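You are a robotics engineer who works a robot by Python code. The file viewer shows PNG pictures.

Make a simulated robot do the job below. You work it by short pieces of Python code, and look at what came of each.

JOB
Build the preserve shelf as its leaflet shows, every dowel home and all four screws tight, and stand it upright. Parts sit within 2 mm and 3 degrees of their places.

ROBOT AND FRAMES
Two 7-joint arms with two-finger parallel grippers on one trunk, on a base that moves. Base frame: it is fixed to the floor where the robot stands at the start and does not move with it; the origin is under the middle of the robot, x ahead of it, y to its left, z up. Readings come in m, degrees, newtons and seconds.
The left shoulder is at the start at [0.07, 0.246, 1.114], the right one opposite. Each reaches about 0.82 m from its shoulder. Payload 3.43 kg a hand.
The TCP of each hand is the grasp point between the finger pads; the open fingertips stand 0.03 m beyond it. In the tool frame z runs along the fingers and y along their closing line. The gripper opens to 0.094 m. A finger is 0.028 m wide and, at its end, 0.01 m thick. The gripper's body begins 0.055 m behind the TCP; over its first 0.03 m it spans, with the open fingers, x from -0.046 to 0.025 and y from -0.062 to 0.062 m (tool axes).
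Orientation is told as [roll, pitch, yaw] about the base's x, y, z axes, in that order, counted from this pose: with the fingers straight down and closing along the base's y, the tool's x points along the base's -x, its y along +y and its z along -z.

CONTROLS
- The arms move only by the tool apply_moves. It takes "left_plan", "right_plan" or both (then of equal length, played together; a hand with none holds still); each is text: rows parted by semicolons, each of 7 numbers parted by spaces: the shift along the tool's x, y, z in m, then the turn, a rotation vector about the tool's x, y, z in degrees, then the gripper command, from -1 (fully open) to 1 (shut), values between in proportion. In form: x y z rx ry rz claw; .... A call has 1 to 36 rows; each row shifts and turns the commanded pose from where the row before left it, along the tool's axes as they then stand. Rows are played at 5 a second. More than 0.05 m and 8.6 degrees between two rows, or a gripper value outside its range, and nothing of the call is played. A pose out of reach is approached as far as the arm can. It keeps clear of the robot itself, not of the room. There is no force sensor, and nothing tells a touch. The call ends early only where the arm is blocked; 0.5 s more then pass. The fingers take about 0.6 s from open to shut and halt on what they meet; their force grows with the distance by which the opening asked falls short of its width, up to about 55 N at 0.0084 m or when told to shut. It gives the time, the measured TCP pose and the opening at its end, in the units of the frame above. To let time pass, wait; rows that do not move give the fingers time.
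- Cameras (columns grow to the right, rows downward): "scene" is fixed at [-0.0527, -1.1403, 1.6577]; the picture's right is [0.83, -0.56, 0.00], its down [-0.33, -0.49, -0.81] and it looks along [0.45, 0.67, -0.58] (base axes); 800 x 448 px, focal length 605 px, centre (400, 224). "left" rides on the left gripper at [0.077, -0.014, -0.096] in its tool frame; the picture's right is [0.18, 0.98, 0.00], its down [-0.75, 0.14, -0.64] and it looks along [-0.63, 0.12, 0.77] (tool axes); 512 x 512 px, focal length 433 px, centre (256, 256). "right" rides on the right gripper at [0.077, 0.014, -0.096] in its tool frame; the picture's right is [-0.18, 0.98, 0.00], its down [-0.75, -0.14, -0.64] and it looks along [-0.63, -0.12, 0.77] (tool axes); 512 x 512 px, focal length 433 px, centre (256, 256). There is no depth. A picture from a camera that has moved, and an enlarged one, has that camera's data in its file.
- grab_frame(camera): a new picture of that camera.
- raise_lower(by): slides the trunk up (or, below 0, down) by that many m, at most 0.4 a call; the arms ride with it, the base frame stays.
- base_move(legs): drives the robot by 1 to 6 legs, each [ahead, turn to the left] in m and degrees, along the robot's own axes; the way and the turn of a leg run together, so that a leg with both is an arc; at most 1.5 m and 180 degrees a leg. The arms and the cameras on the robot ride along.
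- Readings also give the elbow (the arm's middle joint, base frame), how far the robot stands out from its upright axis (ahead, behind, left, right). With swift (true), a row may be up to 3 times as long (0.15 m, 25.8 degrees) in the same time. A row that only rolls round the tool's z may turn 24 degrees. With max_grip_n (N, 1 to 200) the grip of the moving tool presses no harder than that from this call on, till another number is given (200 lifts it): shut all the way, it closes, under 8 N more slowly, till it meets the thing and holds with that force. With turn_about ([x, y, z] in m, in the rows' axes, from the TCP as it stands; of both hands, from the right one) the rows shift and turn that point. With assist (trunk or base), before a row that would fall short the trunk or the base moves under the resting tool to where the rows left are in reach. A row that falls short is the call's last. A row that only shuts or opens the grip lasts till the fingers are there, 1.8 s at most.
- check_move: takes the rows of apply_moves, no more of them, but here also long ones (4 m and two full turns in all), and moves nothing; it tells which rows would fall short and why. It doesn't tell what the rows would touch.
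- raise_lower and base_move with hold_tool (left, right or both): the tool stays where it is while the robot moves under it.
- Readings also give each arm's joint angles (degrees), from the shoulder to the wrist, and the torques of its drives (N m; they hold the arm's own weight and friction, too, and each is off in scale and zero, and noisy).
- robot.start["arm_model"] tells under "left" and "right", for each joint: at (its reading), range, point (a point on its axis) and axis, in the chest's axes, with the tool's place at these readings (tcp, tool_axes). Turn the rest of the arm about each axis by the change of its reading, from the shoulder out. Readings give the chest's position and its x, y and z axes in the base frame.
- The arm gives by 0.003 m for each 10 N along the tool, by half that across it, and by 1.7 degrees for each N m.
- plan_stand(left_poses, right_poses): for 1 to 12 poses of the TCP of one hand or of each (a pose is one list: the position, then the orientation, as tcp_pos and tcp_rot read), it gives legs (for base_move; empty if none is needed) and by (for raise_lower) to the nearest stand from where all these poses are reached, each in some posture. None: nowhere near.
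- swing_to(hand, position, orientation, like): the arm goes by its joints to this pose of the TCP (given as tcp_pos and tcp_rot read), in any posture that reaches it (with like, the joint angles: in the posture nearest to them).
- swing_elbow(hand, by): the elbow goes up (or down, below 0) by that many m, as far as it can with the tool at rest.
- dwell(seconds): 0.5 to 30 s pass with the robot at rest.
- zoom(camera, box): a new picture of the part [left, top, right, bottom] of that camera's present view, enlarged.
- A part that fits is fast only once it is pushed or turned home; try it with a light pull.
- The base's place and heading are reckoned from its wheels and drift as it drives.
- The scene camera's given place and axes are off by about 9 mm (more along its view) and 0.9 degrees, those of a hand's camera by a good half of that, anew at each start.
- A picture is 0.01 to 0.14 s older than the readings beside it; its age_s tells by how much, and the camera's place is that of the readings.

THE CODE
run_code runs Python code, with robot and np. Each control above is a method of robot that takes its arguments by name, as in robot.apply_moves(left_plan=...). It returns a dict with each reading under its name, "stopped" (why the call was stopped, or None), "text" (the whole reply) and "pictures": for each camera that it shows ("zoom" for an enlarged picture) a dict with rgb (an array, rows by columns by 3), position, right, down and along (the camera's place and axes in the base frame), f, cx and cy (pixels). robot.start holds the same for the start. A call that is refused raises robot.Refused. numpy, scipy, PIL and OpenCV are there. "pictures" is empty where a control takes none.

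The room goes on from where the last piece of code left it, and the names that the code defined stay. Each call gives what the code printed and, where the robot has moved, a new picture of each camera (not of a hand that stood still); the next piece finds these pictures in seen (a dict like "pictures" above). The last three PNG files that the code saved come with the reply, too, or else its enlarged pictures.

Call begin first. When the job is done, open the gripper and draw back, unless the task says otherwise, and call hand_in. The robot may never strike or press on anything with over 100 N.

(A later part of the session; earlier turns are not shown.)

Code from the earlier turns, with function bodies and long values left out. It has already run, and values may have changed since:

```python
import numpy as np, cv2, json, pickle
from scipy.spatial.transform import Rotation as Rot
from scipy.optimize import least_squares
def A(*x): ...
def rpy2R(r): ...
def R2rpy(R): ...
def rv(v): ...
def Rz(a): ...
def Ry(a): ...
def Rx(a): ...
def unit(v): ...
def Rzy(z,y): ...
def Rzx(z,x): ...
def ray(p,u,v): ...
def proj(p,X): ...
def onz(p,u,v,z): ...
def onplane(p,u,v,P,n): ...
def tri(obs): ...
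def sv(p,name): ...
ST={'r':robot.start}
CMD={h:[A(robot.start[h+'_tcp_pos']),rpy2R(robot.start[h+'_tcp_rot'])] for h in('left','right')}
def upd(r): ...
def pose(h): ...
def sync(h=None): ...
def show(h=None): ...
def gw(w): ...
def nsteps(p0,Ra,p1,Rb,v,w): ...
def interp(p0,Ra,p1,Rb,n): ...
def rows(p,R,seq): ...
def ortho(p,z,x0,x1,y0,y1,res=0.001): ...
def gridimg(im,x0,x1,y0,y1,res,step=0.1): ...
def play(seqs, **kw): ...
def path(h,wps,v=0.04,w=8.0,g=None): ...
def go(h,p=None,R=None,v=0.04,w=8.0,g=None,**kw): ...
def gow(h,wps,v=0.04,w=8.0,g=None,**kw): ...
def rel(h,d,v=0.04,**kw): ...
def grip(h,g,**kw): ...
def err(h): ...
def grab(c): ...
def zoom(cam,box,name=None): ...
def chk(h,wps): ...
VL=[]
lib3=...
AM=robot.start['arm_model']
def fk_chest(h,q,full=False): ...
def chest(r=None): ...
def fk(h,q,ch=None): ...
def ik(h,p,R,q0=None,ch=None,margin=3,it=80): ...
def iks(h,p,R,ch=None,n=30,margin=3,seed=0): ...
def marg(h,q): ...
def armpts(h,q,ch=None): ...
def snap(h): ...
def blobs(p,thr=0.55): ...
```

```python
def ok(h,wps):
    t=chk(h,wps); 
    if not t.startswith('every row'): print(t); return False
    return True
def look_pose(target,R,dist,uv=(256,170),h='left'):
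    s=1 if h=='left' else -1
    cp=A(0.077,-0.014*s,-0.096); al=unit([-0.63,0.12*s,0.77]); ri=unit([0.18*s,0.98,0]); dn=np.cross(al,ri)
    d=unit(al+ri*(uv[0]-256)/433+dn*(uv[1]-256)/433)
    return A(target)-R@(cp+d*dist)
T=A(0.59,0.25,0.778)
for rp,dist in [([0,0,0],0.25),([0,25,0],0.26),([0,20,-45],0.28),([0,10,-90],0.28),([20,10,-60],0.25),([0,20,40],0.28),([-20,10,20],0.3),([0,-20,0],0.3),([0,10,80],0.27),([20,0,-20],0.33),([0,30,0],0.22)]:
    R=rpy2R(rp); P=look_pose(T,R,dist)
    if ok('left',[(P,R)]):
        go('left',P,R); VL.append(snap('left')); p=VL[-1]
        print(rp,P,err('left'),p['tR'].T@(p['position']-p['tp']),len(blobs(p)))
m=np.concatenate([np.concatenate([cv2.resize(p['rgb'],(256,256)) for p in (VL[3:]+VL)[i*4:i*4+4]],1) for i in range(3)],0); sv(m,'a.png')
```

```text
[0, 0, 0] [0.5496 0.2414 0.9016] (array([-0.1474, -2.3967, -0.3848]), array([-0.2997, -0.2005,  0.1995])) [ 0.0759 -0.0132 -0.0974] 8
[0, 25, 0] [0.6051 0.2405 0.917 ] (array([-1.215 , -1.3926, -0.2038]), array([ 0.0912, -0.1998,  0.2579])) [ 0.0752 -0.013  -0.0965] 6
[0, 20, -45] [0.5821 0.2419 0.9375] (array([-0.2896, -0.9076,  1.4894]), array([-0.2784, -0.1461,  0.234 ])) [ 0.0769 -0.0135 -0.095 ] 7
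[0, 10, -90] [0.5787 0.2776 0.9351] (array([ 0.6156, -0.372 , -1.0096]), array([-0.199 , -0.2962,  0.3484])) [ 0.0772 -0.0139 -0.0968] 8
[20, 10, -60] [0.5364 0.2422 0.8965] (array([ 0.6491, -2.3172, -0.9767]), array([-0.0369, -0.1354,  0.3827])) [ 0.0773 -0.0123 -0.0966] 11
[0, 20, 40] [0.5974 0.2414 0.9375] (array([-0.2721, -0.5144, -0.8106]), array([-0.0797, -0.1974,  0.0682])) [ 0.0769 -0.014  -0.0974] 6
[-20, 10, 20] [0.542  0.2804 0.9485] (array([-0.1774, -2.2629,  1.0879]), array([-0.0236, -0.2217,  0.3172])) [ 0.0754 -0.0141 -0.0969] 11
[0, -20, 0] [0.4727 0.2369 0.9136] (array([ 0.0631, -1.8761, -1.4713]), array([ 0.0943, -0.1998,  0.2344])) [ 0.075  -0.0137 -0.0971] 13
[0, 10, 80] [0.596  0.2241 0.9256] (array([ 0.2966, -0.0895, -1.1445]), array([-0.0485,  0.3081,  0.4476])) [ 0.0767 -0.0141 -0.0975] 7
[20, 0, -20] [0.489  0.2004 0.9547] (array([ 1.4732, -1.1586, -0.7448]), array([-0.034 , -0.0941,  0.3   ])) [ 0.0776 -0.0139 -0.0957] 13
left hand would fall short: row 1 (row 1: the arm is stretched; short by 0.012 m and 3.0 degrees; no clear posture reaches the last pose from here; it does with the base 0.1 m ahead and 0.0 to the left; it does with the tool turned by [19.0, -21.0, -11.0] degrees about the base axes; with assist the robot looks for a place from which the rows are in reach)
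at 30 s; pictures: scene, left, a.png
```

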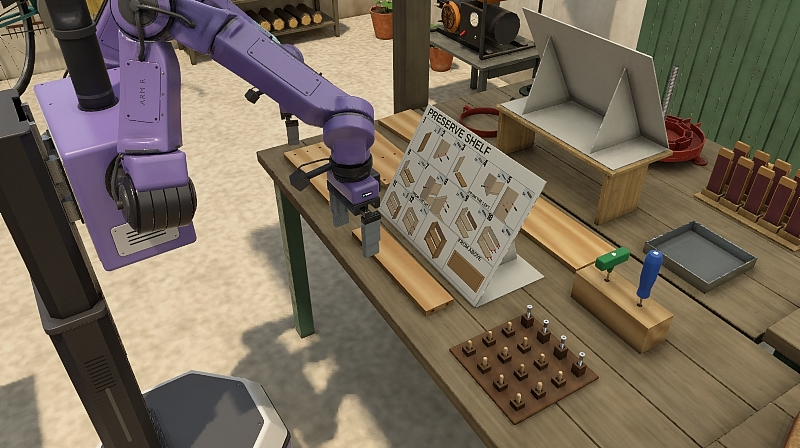

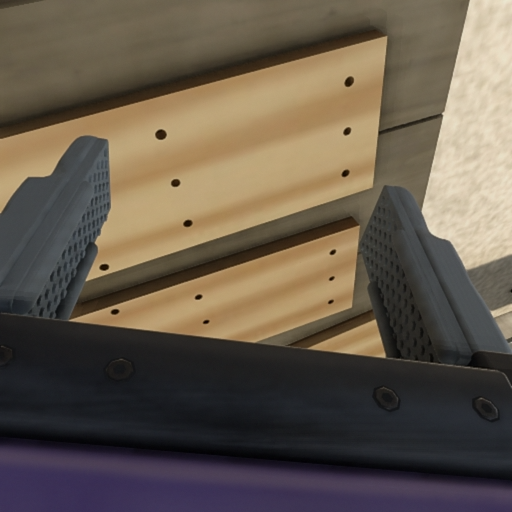

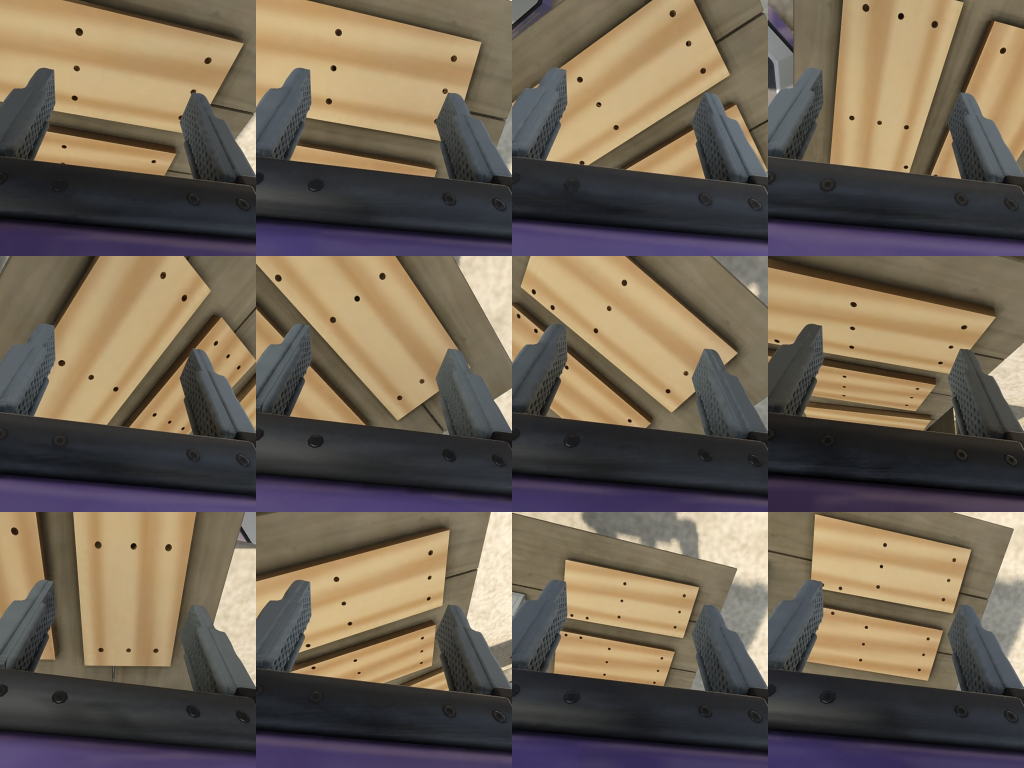

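```python
def camR(p): 
    M=np.c_[p['right'],p['down'],p['along']]; U,S,V=np.linalg.svd(M); return U@V
for p in VL:
    print(p['cR'].T@(p['position']-p['cp']), Rot.from_matrix(p['cR'].T@camR(p)).as_rotvec(degrees=True), Rot.from_matrix(p['tR'].T@camR(p)).as_rotvec(degrees=True))
H0=np.array([[0.548,0.3253],[0.587,0.324],[0.626,0.323],[0.5445,0.189],[0.583,0.188],[0.622,0.187],[0.636,0.1156],[0.637,0.080],
 [0.7144,0.3103],[0.753,0.309],[0.792,0.307],[0.708,0.175],[0.747,0.173],[0.786,0.171],[0.689,0.104],[0.688,0.069]])
H0=np.c_[H0,np.full(16,0.780)]
def refine_blob(p,u,v,rad):
    r=int(rad*2+3); x0,y0=int(u)-r,int(v)-r
    if x0<0 or y0<0 or x0+2*r+1>p['rgb'].shape[1] or y0+2*r+1>p['rgb'].shape[0]: return None
    g=p['rgb'][y0:y0+2*r+1,x0:x0+2*r+1,0].astype(float)
    bg=np.median(np.r_[g[0],g[-1],g[:,0],g[:,-1]]); 
    if np.percentile(np.r_[g[0],g[-1],g[:,0],g[:,-1]],3)<0.75*bg: return None
    w=np.clip((0.85*bg-g)/(0.3*bg),0,1); Y,X=np.mgrid[:2*r+1,:2*r+1]
    return x0+(w*X).sum()/w.sum()+.5,y0+(w*Y).sum()/w.sum()+.5
def getobs(V,H,cam=lambda p:p,tol=9):
    obs=[]
    for i,p in enumerate(V):
        b=np.array(blobs(p)); uv=proj(cam(p),H)
        if len(b)==0: continue
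        for j in range(len(H)):
            d=np.linalg.norm(b[:,:2]-uv[j],axis=1); k=d.argmin()
            if d[k]<tol:
                c=refine_blob(p,b[k,0],b[k,1],np.sqrt(b[k,2]/np.pi))
                if c: obs.append((i,j,*c))
    return np.array(obs)
obs=getobs(VL,H0); print(len(obs))
def mkcam(pos,M,f=433.3,cx=256,cy=256): return dict(position=pos,right=M[:,0],down=M[:,1],along=M[:,2],f=f,cx=cx,cy=cy)
def fit(V,obs,H0,mode):
    M0=Rot.from_matrix([p['tR'].T@camR(p) for p in V]).mean().as_matrix(); c0=np.mean([p['tR'].T@(p['position']-p['tp']) for p in V],0)
    def cams(x):
        out=[]
        for p in V:
            if mode=='pic': P,M=p['position'],camR(p)
            elif mode=='cmd': P,M=p['cp']+p['cR']@c0,p['cR']@M0
            else: P,M=p['tp']+p['tR']@c0,p['tR']@M0
            out.append(mkcam(P+M@x[:3],M@rv(x[3:6]),433.3*(1+x[6])))
        return out
    def f(x):
        C=cams(x); H=x[7:].reshape(-1,3)
        return np.r_[np.concatenate([proj(C[int(i)],H[int(j)])-[u,v] for i,j,u,v in obs]),(H-H0).ravel()*0.1,x[6]*100]
    s=least_squares(f,np.r_[np.zeros(7),H0.ravel()],loss='soft_l1',x_scale='jac')
    res=s.fun[:2*len(obs)].reshape(-1,2)
    print(mode,s.x[:7],'rms',res.std(),[np.round(res[obs[:,0]==i].mean(0),1).tolist() for i in range(len(V))]); return s.x,c0,M0
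for mode in ['pic','cmd','tcp']: x,c0,M0=fit(VL,obs,H0,mode); print(x[7:].reshape(-1,3)[[0,2,3,7,8]])
```

```text
[ 0.0739 -0.0149 -0.0947] [-33.0709 -27.7156  75.935 ] [-33.1537 -27.6518  75.9658]
[ 0.0771 -0.0139 -0.0956] [-33.1883 -27.5749  75.9796] [-33.1883 -27.5749  75.9796]
[ 0.0761 -0.0134 -0.0951] [-33.1838 -27.8606  75.5177] [-33.1912 -27.4925  75.8697]
[ 0.0763 -0.0154 -0.0968] [-33.1204 -27.8057  75.5623] [-33.1963 -27.5194  75.891 ]
[ 0.0765 -0.0147 -0.0955] [-33.1383 -27.6014  75.5262] [-32.9758 -27.5145  75.8399]
[ 0.0774 -0.0143 -0.0962] [-33.3622 -27.7815  75.7828] [-33.2622 -27.4937  76.0837]
[ 0.0769 -0.0142 -0.0956] [-33.5801 -27.5488  75.6451] [-33.1835 -27.6701  75.9959]
[ 0.0747 -0.0136 -0.0963] [-33.3538 -27.3952  75.5397] [-33.2863 -27.5884  75.905 ]
[ 0.0773 -0.0139 -0.0964] [-33.1111 -27.9184  75.7122] [-33.2082 -27.709   75.7972]
[ 0.0769 -0.0164 -0.0967] [-33.3058 -27.8236  75.6976] [-33.1962 -27.5625  76.0109]
[ 0.0758 -0.0161 -0.0954] [-33.3607 -27.5057  75.8812] [-33.0512 -27.5148  76.055 ]
[ 0.0762 -0.0155 -0.0965] [-33.396  -27.1149  75.5433] [-33.2046 -27.5033  75.9225]
[ 0.0757 -0.0151 -0.0952] [-33.2529 -27.4189  75.6104] [-33.2038 -27.5352  75.9089]
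98
pic [ 0.0042  0.0013 -0.0092 -0.003  -0.1146 -0.1402 -0.0056] rms 0.623403104029945 [[-0.1, -0.4], [0.1, 0.3], [-0.0, -0.3], [-0.2, -0.6], [0.7, 1.1], [-1.2, 0.3], [0.1, -0.4], [0.1, -1.0], [-0.2, -0.2], [1.3, -0.5], [0.1, 0.6], [-0.4, -0.6], [-0.0, 1.3]]
[[0.5445 0.331  0.7779]
 [0.6246 0.3294 0.7778]
 [0.5413 0.1912 0.7779]
 [0.637  0.08   0.78  ]
 [0.7161 0.3161 0.7782]]
cmd [ 0.0053  0.0012 -0.0107  0.1293 -0.5879  0.6218 -0.004 ] rms 0.7832053453470558 [[-0.5, 0.2], [1.0, -0.5], [-0.6, 0.2], [-2.2, -0.7], [1.2, 0.5], [-1.3, -0.0], [0.7, -0.2], [0.7, -0.2], [0.1, 0.9], [0.1, 0.7], [-0.3, -0.4], [2.0, 0.3], [0.3, 0.1]]
[[0.5453 0.3337 0.7761]
 [0.6256 0.3299 0.776 ]
 [0.5387 0.1925 0.7766]
 [0.637  0.08   0.78  ]
 [0.7169 0.3151 0.7763]]
tcp [ 0.0052  0.002  -0.0113  0.0251 -0.5016  0.1793 -0.0196] rms 0.6047931553486346 [[0.1, 0.3], [-0.2, 0.2], [-0.0, -0.3], [0.2, -0.3], [0.6, 1.7], [-0.6, -0.4], [-0.7, 0.5], [1.0, -0.2], [-0.6, -0.2], [1.4, 0.1], [-0.5, 0.5], [0.6, -1.0], [-0.1, -0.3]]
[[0.5438 0.3324 0.7767]
 [0.6256 0.3301 0.7766]
 [0.5393 0.1896 0.7772]
 [0.637  0.08   0.78  ]
 [0.7185 0.3158 0.7771]]
at 30 s; pictures: none, as the robot has not moved
```

```python
go('left',[0.42,0.3,1.05],rpy2R([0,0,0]))
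VR=[]
R=rpy2R([0,10,0]); P=look_pose([0.57,-0.62,0.78],R,0.33,h='right'); print(P)
if ok('right',[([0.4,-0.55,1.03],R),(P,R)]):
    gow('right',[([0.4,-0.55,1.03],R),(P,R)]); VR.append(snap('right'))
zoom('right',[130,60,390,320],'a.png')
zoom('scene',[585,235,685,315],'b.png')
zoom('scene',[515,295,595,385],'c.png')
```

```text
[ 0.5269 -0.6042  0.9844]
at 35 s; pictures: scene, right, left, a.png, b.png, c.png
```

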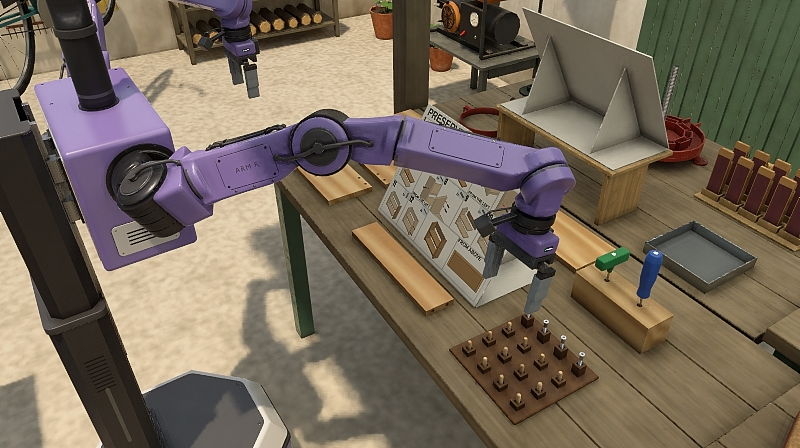

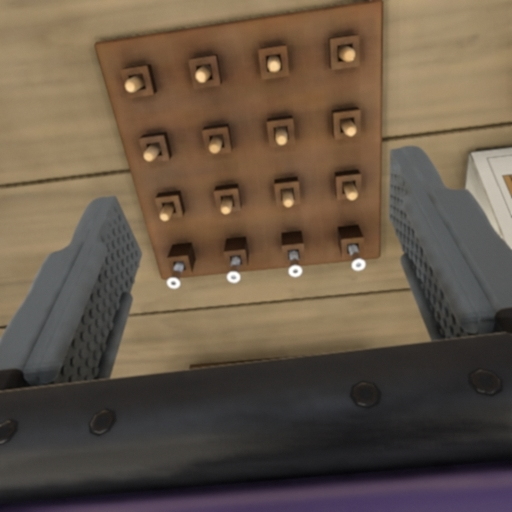

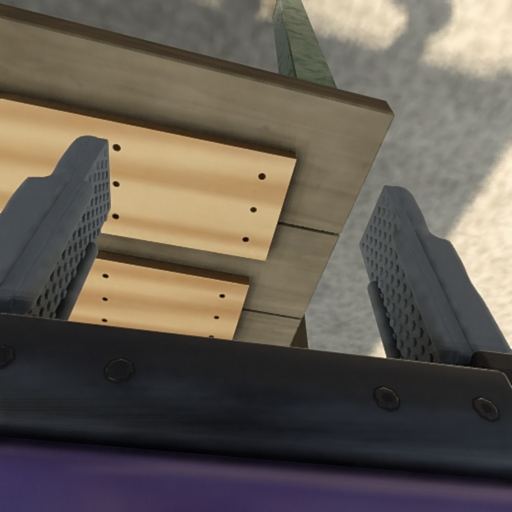

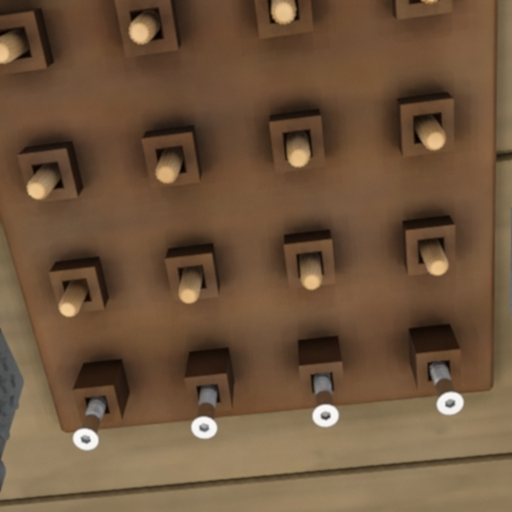

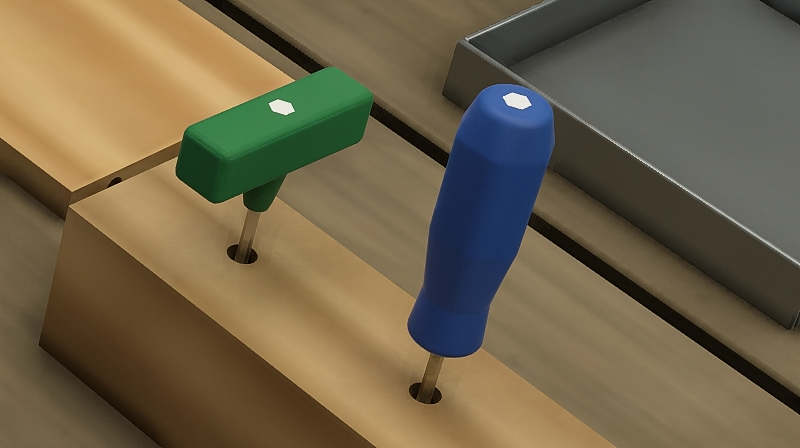

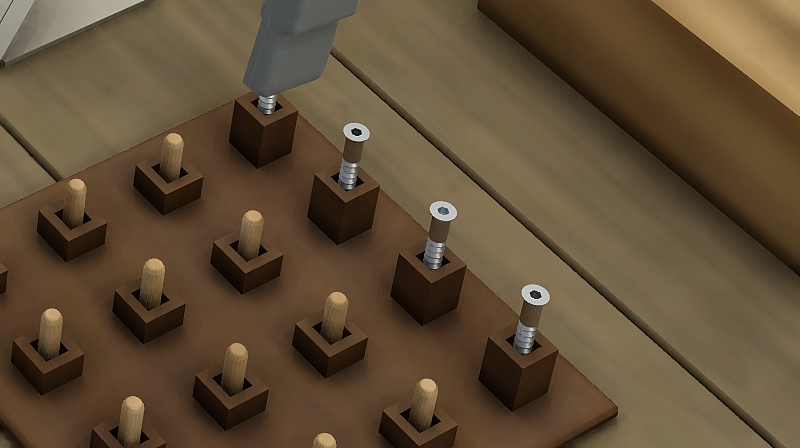

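```python
R=rpy2R([0,-15,-45]); P=A(0.45,-0.6,1.1)
if ok('right',[(P,R)]): go('right',P,R); VR.append(snap('right')); sv(VR[-1],'a.png')
R=rpy2R([0,-12,10]); P=A(0.42,-0.24,1.12)
if ok('right',[(P,R)]): go('right',P,R); VR.append(snap('right'))
```

```text
right hand would fall short: row 1 (row 1: the arm would meet the robot's body; short by 0.149 m and 23.0 degrees; another posture of the arm reaches the last pose; with assist the robot looks for a place from which the rows are in reach)
at 37 s; pictures: scene, right, a.png
```

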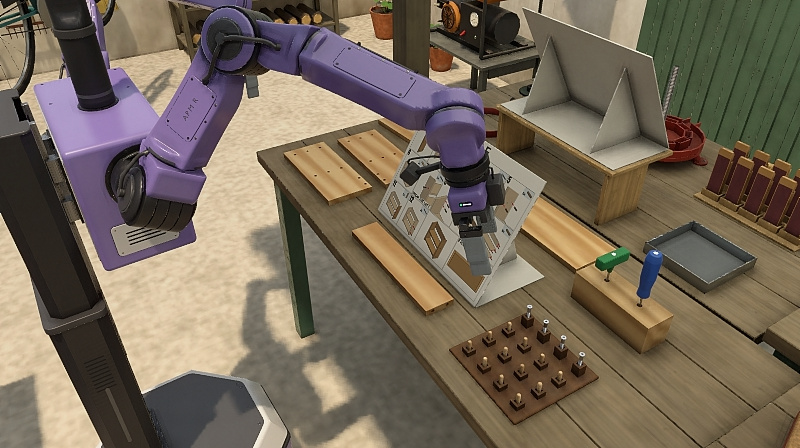

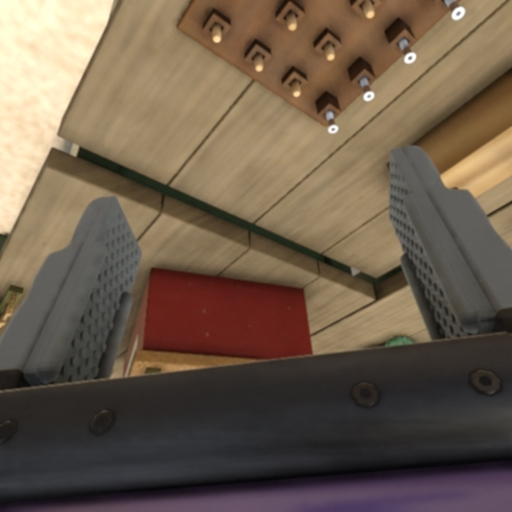

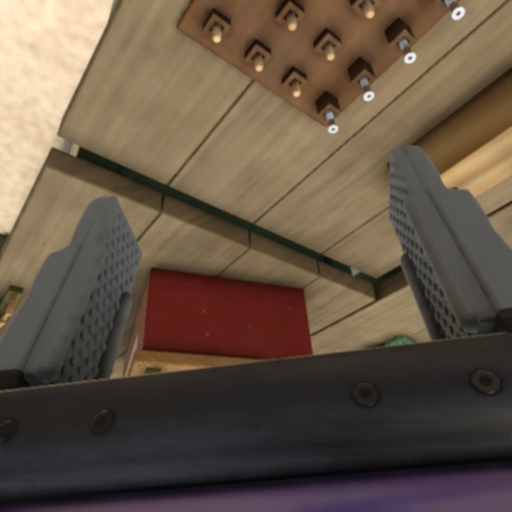

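```python
show()
for P,rp in [([0.5,-0.27,1.1],[0,-5,10]),([0.5,-0.3,1.1],[0,0,15]),([0.48,-0.33,1.1],[0,0,20])]:
    R=rpy2R(rp)
    if ok('right',[(P,R)]): go('right',P,R); VR.append(snap('right')); break
show('right')
```

```text
left [0.4192 0.2993 1.0492] [-0.3, 0.1, 0.4] w 0.0941 q [169.6, 50.5, 18.8, 117.7, -25.3, -91.7, 61.3] tq [8.41, -6.01, 8.03, -5.29, 0.14, -0.04, -0.01]
right [ 0.4492 -0.5992  1.1004] [0.3, -15.0, -45.1] w 0.094 q [148.6, 3.8, -55.2, 85.4, 47.8, -70.0, 4.1] tq [11.61, -7.31, -4.02, -7.09, 0.18, 0.15, 0.07]
right [ 0.5005 -0.2699  1.1015] [0.0, -5.0, 9.9] w 0.094 q [164.9, -13.9, -14.7, 99.4, 42.3, -77.2, -6.6] tq [11.96, 1.1, -2.68, -7.39, 0.18, 0.02, 0.08]
at 39 s; pictures: scene, right
```

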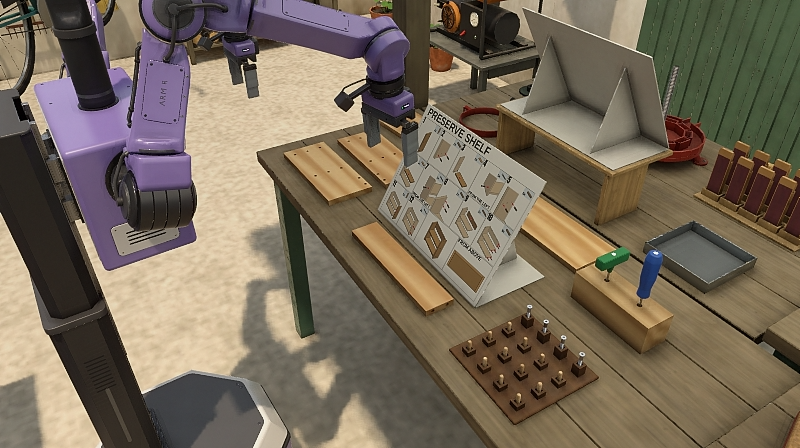

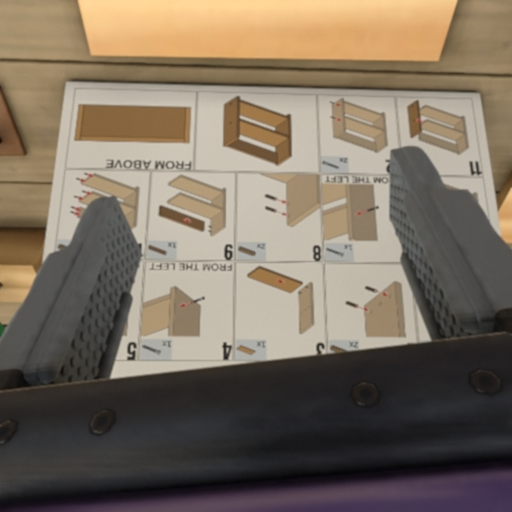

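```python
def zr(box): return zoom('right',box)['rgb'][::-1,::-1]
sv(np.concatenate([zr([200,75,320,195]),zr([70,60,200,190])],1),'a.png')
sv(np.concatenate([zr([310,250,420,360]),zr([225,255,330,360]),zr([135,255,240,360])],1),'b.png')
sv(np.concatenate([zr([305,165,405,265]),zr([230,165,330,265]),zr([140,165,240,265])],1),'c.png')
```

```text
at 39 s; pictures: a.png, b.png, c.png
```

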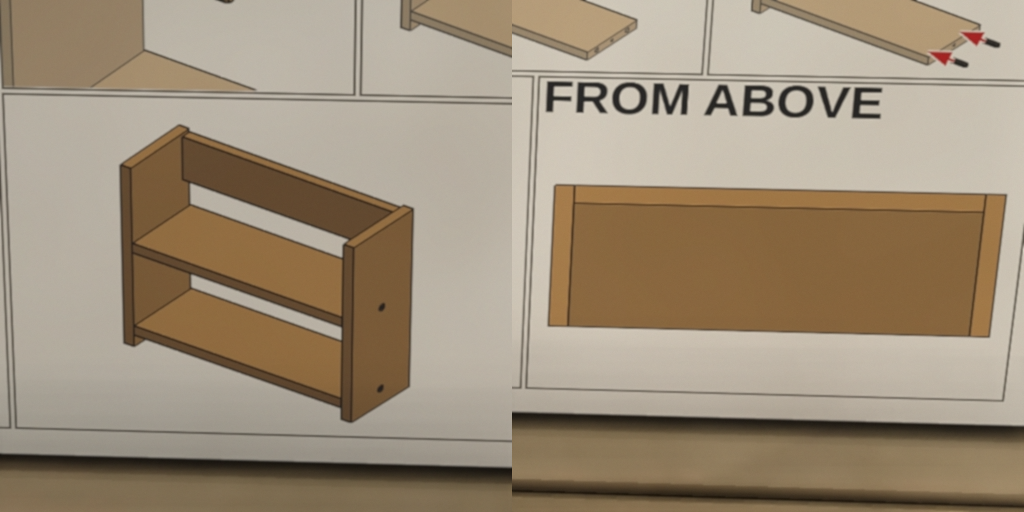

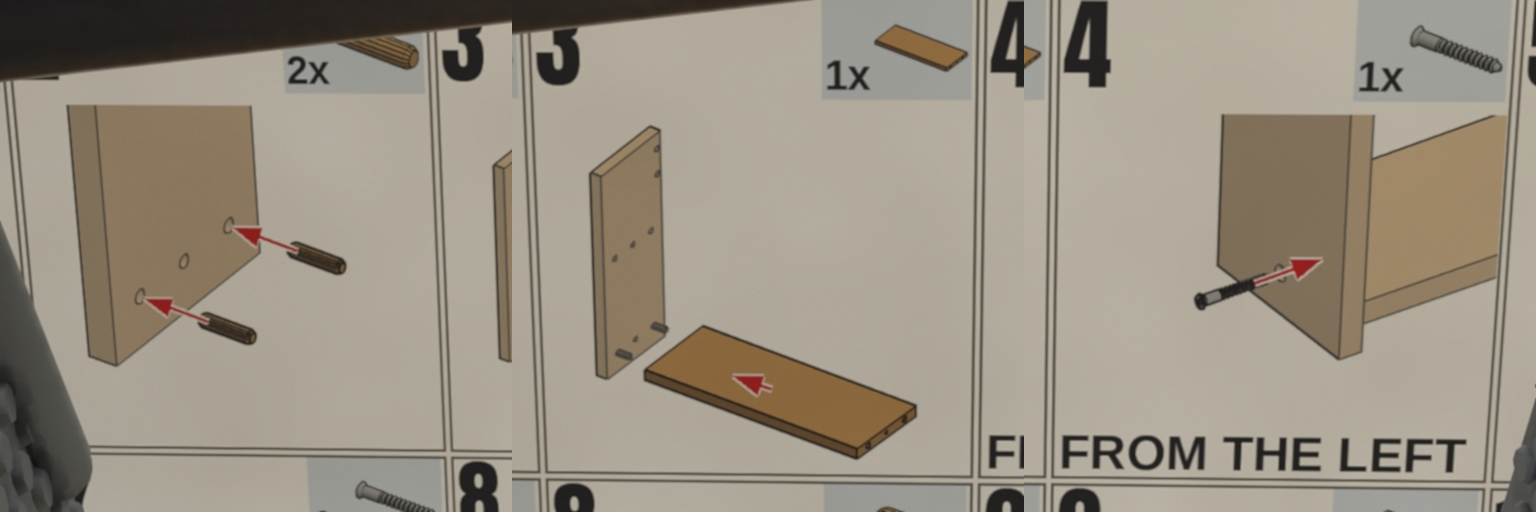

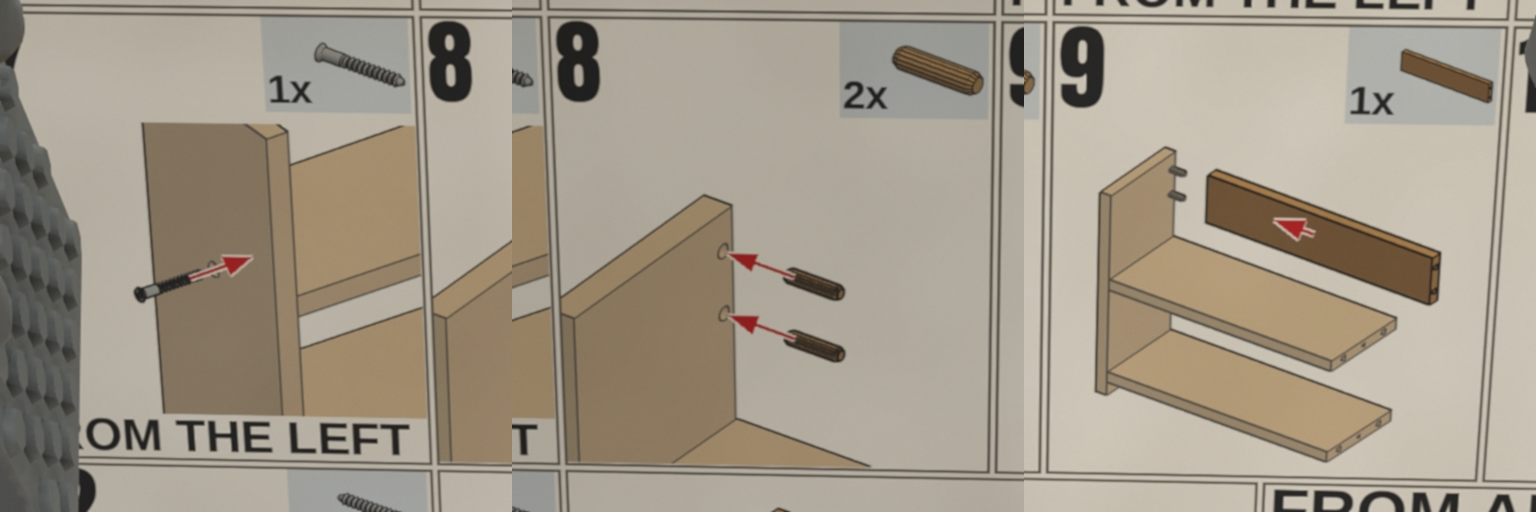

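```python
S=grab('scene')
for y in(-0.09,-0.12):
    print(y,[onplane(S,u,v,[0,y,0],[0,1,0]) for u,v in[(107,270),(196,238),(36,92),(130,72)]])
for y in(-0.04,-0.07):
    print('col',y,[onplane(S,u,v,[0,y,0],[0,1,0]) for u,v in[(105,310),(143,440),(40,318),(30,100)]])
for z in (0.2,0.28): print('base',z,[onz(S,u,v,z) for u,v in[(195,371),(257,381),(290,435),(145,395)]])
print('leg',onz(S,307,336,0.0),'table corner',onz(S,258,151,0.762))
# leaflet corners
print('leaf base',onz(S,474,307,0.762),onz(S,544,277,0.762),onz(S,377,208,0.762))
print('top right',onplane(S,546,181,onz(S,474,307,0.762),[0.026,1,0]),'top left',onplane(S,429,104,onz(S,377,208,0.762),[0.026,1,0]))
print('shelfB',[onz(S,u,v,0.778) for u,v in[(576,267),(614,249),(527,218),(541,197)]])
print('rail',[onz(S,u,v,0.778) for u,v in[(427,311),(452,300),(352,231),(376,222)]])
print('block',[onz(S,u,v,0.762) for u,v in[(571,296),(642,353),(668,338)]])
zoom('scene',[0,60,330,448],'a.png'); zoom('scene',[240,90,440,230],'b.png')
```

```text
-0.09 [array([-0.0255, -0.09  ,  0.9086]), array([ 0.1487, -0.09  ,  0.9122]), array([-0.0323, -0.09  ,  1.2735]), array([ 0.1098, -0.09  ,  1.2746])]
-0.12 [array([-0.0262, -0.12  ,  0.93  ]), array([ 0.1429, -0.12  ,  0.9335]), array([-0.0329, -0.12  ,  1.2845]), array([ 0.1051, -0.12  ,  1.2856])]
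col -0.04 [array([-0.0536, -0.04  ,  0.7785]), array([-0.0802, -0.04  ,  0.3517]), array([-0.1644, -0.04  ,  0.8162]), array([-0.0437, -0.04  ,  1.2443])]
col -0.07 [array([-0.0536, -0.07  ,  0.8024]), array([-0.0795, -0.07  ,  0.3873]), array([-0.1614, -0.07  ,  0.8391]), array([-0.044 , -0.07  ,  1.2556])]
base 0.2 [array([0.1153, 0.2474, 0.2   ]), array([0.2588, 0.1048, 0.2   ]), array([ 0.2602, -0.123 ,  0.2   ]), array([-0.0374,  0.2403,  0.2   ])]
base 0.28 [array([0.1061, 0.1712, 0.28  ]), array([0.2417, 0.0365, 0.28  ]), array([ 0.2431, -0.1788,  0.28  ]), array([-0.0383,  0.1645,  0.28  ])]
leg [0.5402 0.3698 0.    ] table corner [0.49   0.4478 0.762 ]
leaf base [ 0.6009 -0.4463  0.762 ] [ 0.7945 -0.4587  0.762 ] [ 0.6277 -0.0145  0.762 ]
top right [ 0.7576 -0.4504  1.0246] top left [ 0.7847 -0.0185  1.0185]
shelfB [array([ 0.8643, -0.4862,  0.778 ]), array([ 0.9881, -0.4898,  0.778 ]), array([ 0.9062, -0.2829,  0.778 ]), array([ 1.0044, -0.2324,  0.778 ])]
rail [array([ 0.5007, -0.4138,  0.778 ]), array([ 0.5641, -0.4163,  0.778 ]), array([ 0.5117, -0.0853,  0.778 ]), array([ 0.5805, -0.0858,  0.778 ])]
block [array([ 0.7981, -0.5369,  0.762 ]), array([ 0.7914, -0.7291,  0.762 ]), array([ 0.8676, -0.7322,  0.762 ])]
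at 39 s; pictures: a.png, b.png
```

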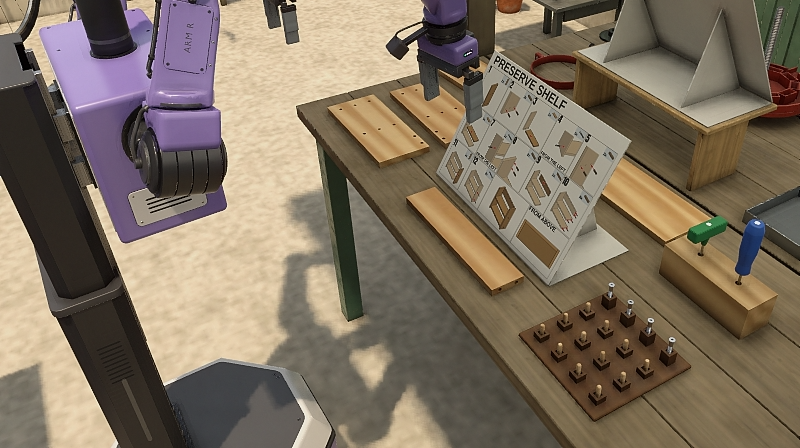

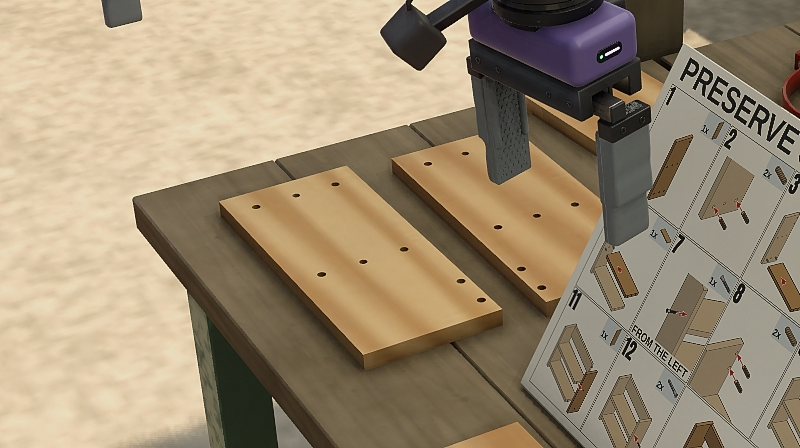

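```python
def snap(h):
    p=dict(grab(h)); p['tp'],p['tR']=pose(h); p['cp'],p['cR']=CMD[h][0].copy(),CMD[h][1].copy(); p['h']=h
    p['q']=A(ST['r'][h+'_joint angles']); p['ch']=chest(); return p
wp=[([0.36,0.33,0.9],rpy2R([0,-20,0])),([0.33,0.33,0.68],rpy2R([0,-35,-25]))]
if ok('left',wp): gow('left',wp); U=snap('left')
show('left')
```

```text
left hand would fall short: row 1, 2 (row 1: joint 4 at its end (1 is at the shoulder); short by 0.021 m and 3.0 degrees; another posture of the arm reaches the last pose; with assist the robot looks for a place from which the rows are in reach)
left [0.4191 0.2993 1.0492] [-0.3, 0.1, 0.4] w 0.0941 q [169.5, 50.6, 18.8, 117.8, -25.4, -91.7, 61.3] tq [7.98, -5.91, 8.17, -5.51, 0.18, -0.03, -0.01]
at 39 s; pictures: scene
```

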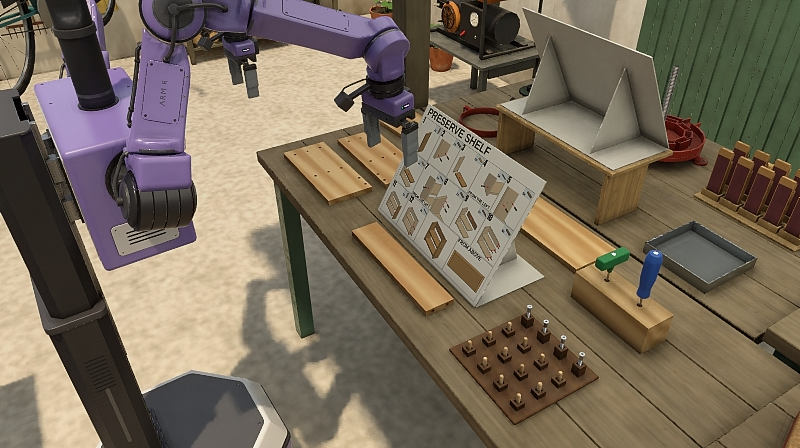

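```python
wp=[([0.36,0.55,0.95],rpy2R([0,0,0])),([0.33,0.55,0.7],rpy2R([0,-10,-20])),([0.3,0.35,0.6],rpy2R([0,-25,-35]))]
if ok('left',wp): gow('left',wp); U=snap('left')
show('left'); print(ST['r']['left_elbow'])
```

```text
left [0.301  0.3476 0.5978] [-0.1, -25.2, -34.6] w 0.0941 q [137.1, 132.1, -0.9, 109.9, -119.2, -43.7, -14.0] tq [0.08, -6.43, 6.01, 4.03, 0.33, 0.37, -0.03]
[-0.0405, 0.4586, 0.9507]
at 44 s; pictures: scene, left
```

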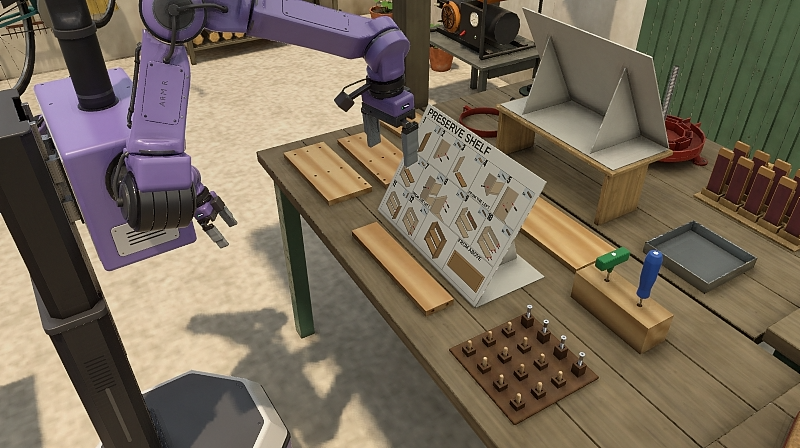

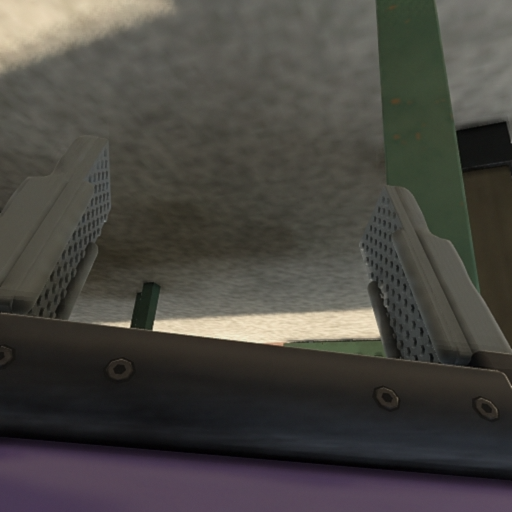

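```python
wp=[([0.33,0.55,0.7],rpy2R([0,-10,-20])),([0.36,0.55,0.95],rpy2R([0,0,0])),([0.55,0.28,0.97],rpy2R([0,0,0]))]
if ok('left',wp): gow('left',wp)
show('left')
VL2=[]
for yaw in (0,-40,-80,-120,-160,-100,-20,40,80,120):
    P=A(0.58,0.22,0.93); R=rpy2R([0,0,yaw])
    if ok('left',[(P,R)]): go('left',P,R); VL2.append(snap('left')); print(yaw,len(blobs(VL2[-1])),VL2[-1]['q'])
```

```text
left [0.5474 0.2787 0.9688] [-0.1, 0.2, 0.4] w 0.0941 q [110.4, 51.5, 70.1, 90.8, -44.7, -104.2, 69.8] tq [13.19, -1.11, 10.82, -1.99, 0.12, 0.0, -0.05]
0 14 [103.3  40.   71.4  82.3 -48.4 -98.   70.2]
-40 14 [  98.5   40.7   78.4   82.   -50.5 -102.5   32.5]
-80 9 [  94.5   41.4   84.9   82.3  -52.4 -106.6   -5.2]
-120 7 [  90.2   41.4   90.6   82.   -54.2 -110.2  -43.5]
-160 6 [  85.9   41.    96.7   81.8  -55.5 -114.5  -81.4]
-100 8 [  92.    41.6   88.    82.4  -53.7 -108.4  -24.3]
-20 9 [ 100.1   40.4   76.2   82.2  -50.2 -101.    52.1]
40 10 [107.4  38.4  65.2  82.  -45.9 -94.1 107.5]
80 6 [112.7  36.2  57.5  82.  -42.2 -89.3 144.5]
120 4 [124.6  26.8  37.   82.  -29.1 -76.2 173.2]
at 66 s; pictures: scene, left
```

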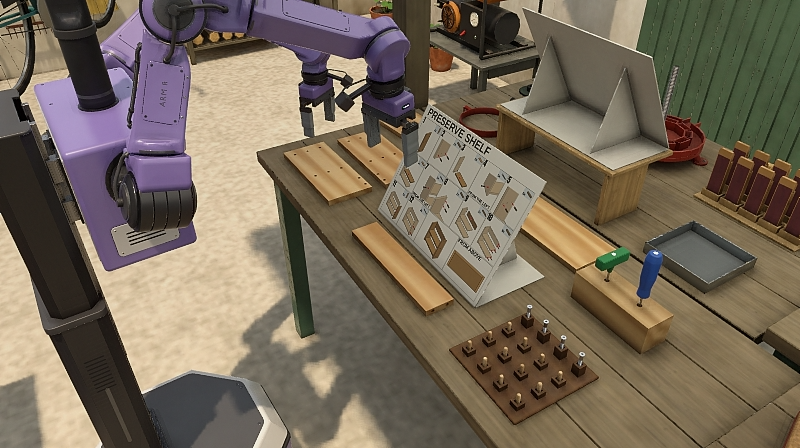

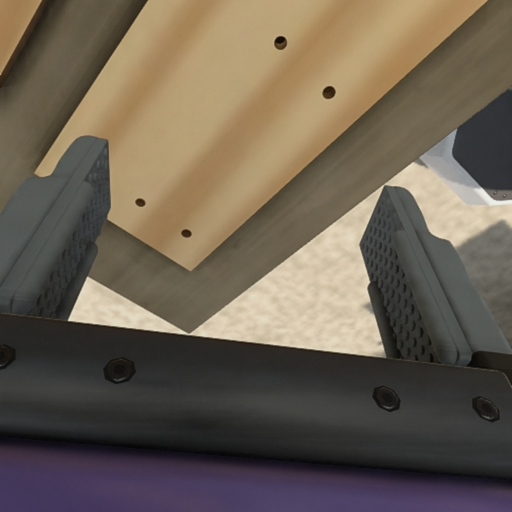

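```python
T=A(0.585,0.25,0.778)
for rp,dist,T in [([0,0,60],0.2,[0.585,0.27,0.778]),([0,25,0],0.2,[0.585,0.19,0.778]),([0,40,-20],0.25,[0.55,0.22,0.778]),([-25,15,-30],0.24,[0.6,0.2,0.778]),([-30,10,-80],0.24,[0.6,0.2,0.778]),([0,20,-90],0.22,[0.6,0.16,0.778]),([25,10,-70],0.24,[0.6,0.2,0.778]),([25,10,0],0.24,[0.6,0.2,0.778]),([0,-15,0],0.26,[0.6,0.2,0.778]),([0,10,0],0.3,[0.7,0.18,0.778])]:
    R=rpy2R(rp); P=look_pose(T,R,dist)
    if P[2]>0.84 and ok('left',[(P,R)]):
        go('left',P,R); VL2.append(snap('left')); print(rp,P,len(blobs(VL2[-1])))
lib4=r'''
def camR(p): 
    M=np.c_[p['right'],p['down'],p['along']]; U,S,V=np.linalg.svd(M); return U@V
def mkcam(pos,M,f=433.3,cx=256,cy=256,rgb=None): return dict(position=pos,right=M[:,0],down=M[:,1],along=M[:,2],f=f,cx=cx,cy=cy,rgb=rgb)
NOM={}
def nominal(h,V):
    NOM[h]=(np.mean([p['tR'].T@(p['position']-p['tp']) for p in V],0),Rot.from_matrix([p['tR'].T@camR(p) for p in V]).mean().as_matrix())
def pose_ests(p):
    h=p['h']; c0,M0=NOM[h]; R2=camR(p)@M0.T
    E=[(p['tp'],p['tR']),(p['position']-R2@c0,R2)]
    if 'q' in p: E.append(fk(h,p['q'],p['ch']))
    return E
def best_pose(p):
    E=pose_ests(p); return np.mean([e[0] for e in E],0),Rot.from_matrix([e[1] for e in E]).mean().as_matrix()
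'''
open('lib4.py','w').write(lib4); exec(lib4)
for p in VL: p['h']='left'
VA=VL+VL2; nominal('left',VA); print(NOM)
D=np.array([[np.r_[(e[0]-pose_ests(p)[0][0])*1000,Rot.from_matrix(e[1]@p['tR'].T).as_rotvec(degrees=True)] for e in pose_ests(p)[1:]+[(p['cp'],p['cR'])]] for p in VL2])
print(D.mean(0)); print(D.std(0)); print((D[:,0]-D[:,1]).std(0),(D[:,2]-D[:,1]).std(0),(D[:,2]-D[:,0]).std(0))
print(np.array([p['ch'][0] for p in VL2]).std(0))
```

```text
[0, 0, 60] [0.5801 0.2533 0.8577] 5
[0, 25, 0] [0.6034 0.1859 0.8573] 4
left hand would fall short: row 1 (row 1: the arm is stretched; short by 0.035 m and 20.0 degrees; no clear posture reaches the last pose from here; it does with the base 0.1 m ahead and 0.0 to the left; it does with the tool turned by [8.0, -25.0, -14.0] degrees about the base axes; with assist the robot looks for a place from which the rows are in reach)
[-25, 15, -30] [0.615  0.2393 0.8909] 8
left hand would fall short: row 1 (row 1: the arm is stretched; short by 0.036 m and 49.0 degrees; no clear posture reaches the last pose from here; it does with the base 0.1 m ahead and 0.0 to the left; with assist the robot looks for a place from which the rows are in reach)
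[0, 20, -90] [0.5941 0.1514 0.8784] 7
[25, 10, -70] [0.5418 0.1976 0.8835] 9
[25, 10, 0] [0.5824 0.1445 0.8835] 9
[0, -15, 0] [0.5222 0.1905 0.8942] 12
left hand would fall short: row 1 (row 1: the arm is stretched; short by 0.006 m and 1.0 degrees; no clear posture reaches the last pose from here; it does with the base 0.1 m ahead and 0.0 to the left; it does with the tool turned by [21.0, -21.0, -4.0] degrees about the base axes; with assist the robot looks for a place from which the rows are in reach)
{'left': (array([ 0.0763, -0.0136, -0.0965]), array([[ 0.1836, -0.754 , -0.6307],
       [ 0.983 ,  0.1409,  0.1177],
       [ 0.0002, -0.6416,  0.767 ]]))}
[[ 0.3256  0.3135 -0.0023 -0.0429 -0.0146 -0.0192]
 [ 0.0137  0.3519 -0.4101 -0.0381  0.0051 -0.0106]
 [ 0.0238  1.1274  0.5845  0.1862  0.0571 -0.3603]]
[[0.7561 0.8359 0.8214 0.073  0.0779 0.0578]
 [0.6471 0.7774 0.8775 0.0627 0.067  0.0739]
 [0.6031 0.845  0.4757 0.1164 0.1483 0.1362]]
[0.9732 0.8168 0.8192 0.0428 0.0573 0.0773] [0.6246 0.7547 0.5888 0.1032 0.1375 0.1479] [0.7651 0.9978 0.8425 0.1115 0.1385 0.1404]
[0.0004 0.0005 0.0015]
at 80 s; pictures: scene, left
```

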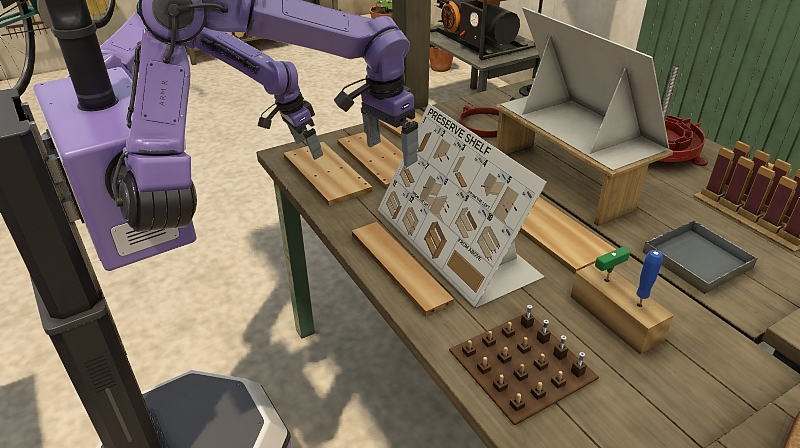

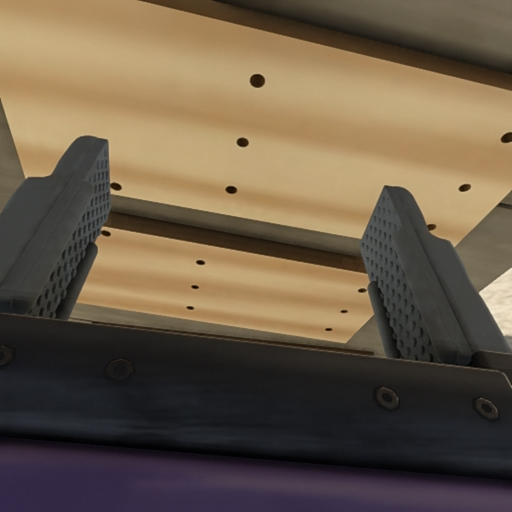

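```python
lib5=r'''
def BA(V,obs,H0,h,x0=None,fitk=True):
    c0,M0=NOM[h]; BP=[best_pose(p) for p in V]; nH=len(H0); n=len(V)
    I=obs[:,0].astype(int); J=obs[:,1].astype(int)
    Pp=np.array([b[0] for b in BP]); Rr=np.array([b[1] for b in BP])
    def f(x):
        c=c0+x[:3]*1e-3; M=M0@rv(x[3:6]); H=H0+x[8:8+3*nH].reshape(-1,3)*1e-3; d=x[8+3*nH:].reshape(-1,6)
        R=Rot.from_rotvec(d[:,3:],degrees=True).as_matrix()@Rr; P=Pp+d[:,:3]*1e-3
        C=P+R@c; W=R@M
        X=np.einsum('nji,nj->ni',W[I],H[J]-C[I]); u=X[:,:2]/X[:,2:]
        u=u*(1+x[7]*0.01*(u**2).sum(1,keepdims=True))*433.3*(1+x[6]*0.01)+256
        return np.r_[((u-obs[:,2:])/0.2).ravel(),(d[:,:3]/0.38).ravel(),(d[:,3:]/0.04).ravel(),x[8:8+3*nH]*0.01,x[6:8]*(0.3 if fitk else 1000)]
    s=least_squares(f,np.zeros(8+3*nH+6*n),loss='soft_l1',f_scale=2.0)
    cov=np.linalg.inv(s.jac.T@s.jac); x=s.x
    print('cam',x[:8],'\n sd',np.sqrt(np.diag(cov))[:8],'rms px',(s.fun[:2*len(obs)]*0.2).std(),'pose dev',x[8+3*nH:].reshape(-1,6).std(0))
    return c0+x[:3]*1e-3,M0@rv(x[3:6]),H0+x[8:8+3*nH].reshape(-1,3)*1e-3
CAL={}
def cc(p,P=None,R=None):
    # corrected camera of a snap (or of a zoom made at that snap)
    if P is None: P,R=best_pose(p)
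    c,M=CAL[p['h']]; return mkcam(P+R@c,R@M,p['f'],p['cx'],p['cy'],p['rgb'])
def ct(p):
    c,M=CAL[p['h']]; return mkcam(c,M,p['f'],p['cx'],p['cy'],p['rgb'])
def zs(s,box,name=None):
    z=zoom(s['h'],box,name); q=dict(s); q.update(rgb=z['rgb'],f=z['f'],cx=z['cx'],cy=z['cy']); return q
'''
open('lib5.py','w').write(lib5); exec(lib5)
x,c0,M0=fit(VL,obs,H0,'pic'); H1=x[7:].reshape(-1,3).copy(); H1[7]=[0.635,0.078,0.778]; H1[15]=[0.689,0.066,0.778]
CAL['left']=(NOM['left'][0]+NOM['left'][1]@x[:3],NOM['left'][1]@rv(x[3:6]))
obs2=getobs(VA,H1,cc,tol=8); print(len(obs2),np.bincount(obs2[:,1].astype(int)))
c,M,H2=BA(VA,obs2,H1,'left',fitk=True)
c,M,H2=BA(VA,obs2,H1,'left',fitk=False); print(c); print(H2)
```

```text
pic [ 0.0042  0.0013 -0.0092 -0.003  -0.1146 -0.1402 -0.0056] rms 0.623403104029945 [[-0.1, -0.4], [0.1, 0.3], [-0.0, -0.3], [-0.2, -0.6], [0.7, 1.1], [-1.2, 0.3], [0.1, -0.4], [0.1, -1.0], [-0.2, -0.2], [1.3, -0.5], [0.1, 0.6], [-0.4, -0.6], [-0.0, 1.3]]
198 [14 18 16 25 29 28  0  0 13 12  7 15 11 10]
cam [ 6.5614  3.1413 -8.3825  0.0337 -0.2332  0.2061 -0.1897 -0.1152] 
 sd [0.2862 0.2    0.5171 0.037  0.0479 0.0682 0.1717 0.1625] rms px 0.06324436652661568 pose dev [0.314  0.4172 0.2974 0.0148 0.0174 0.0363]
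cam [ 6.7448  3.0989 -8.6066  0.0477 -0.2305  0.2016 -0.     -0.    ] 
 sd [0.2354 0.1964 0.4731 0.0346 0.0478 0.0678 0.001  0.001 ] rms px 0.06314513065340255 pose dev [0.3204 0.4138 0.3069 0.0149 0.0188 0.0355]
[ 0.083  -0.0105 -0.1051]
[[0.545  0.3311 0.7771]
 [0.5849 0.3299 0.7772]
 [0.6249 0.3287 0.7772]
 [0.5409 0.1913 0.777 ]
 [0.5808 0.1901 0.777 ]
 [0.6208 0.1889 0.7771]
 [0.636  0.1156 0.78  ]
 [0.635  0.078  0.778 ]
 [0.7163 0.3154 0.7772]
 [0.7561 0.3135 0.7773]
 [0.7961 0.3116 0.7773]
 [0.7097 0.1757 0.7772]
 [0.7497 0.1738 0.7771]
 [0.7896 0.1719 0.7773]
 [0.689  0.104  0.78  ]
 [0.689  0.066  0.778 ]]
at 80 s; pictures: none, as the robot has not moved
```

```python
CAL['left']=(c,M)
for k in (0,2):
    p=cc(VL[k])
    for b in blobs(VL[k]):
        X=onz(p,b[0],b[1],0.7772)
        if X[1]<0.13: print(k,X)
p=cc(VL[1]); 
im=ortho(p,0.7772,0.48,0.86,0.0,0.44,0.0004); sv(gridimg(im,0.48,0.86,0.0,0.44,0.0004,0.05),'a.png')
p=cc(VL[0]); 
im=ortho(p,0.7772,0.44,0.86,-0.04,0.46,0.0004); sv(gridimg(im,0.44,0.86,-0.04,0.46,0.0004,0.05),'b.png')
```

```text
0 [0.6336 0.0791 0.7772]
0 [0.6353 0.1148 0.7772]
0 [0.6872 0.0674 0.7772]
0 [0.6889 0.1029 0.7772]
2 [0.6355 0.0785 0.7772]
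2 [0.6366 0.1146 0.7772]
2 [0.6906 0.1028 0.7772]
at 80 s; pictures: a.png, b.png
```

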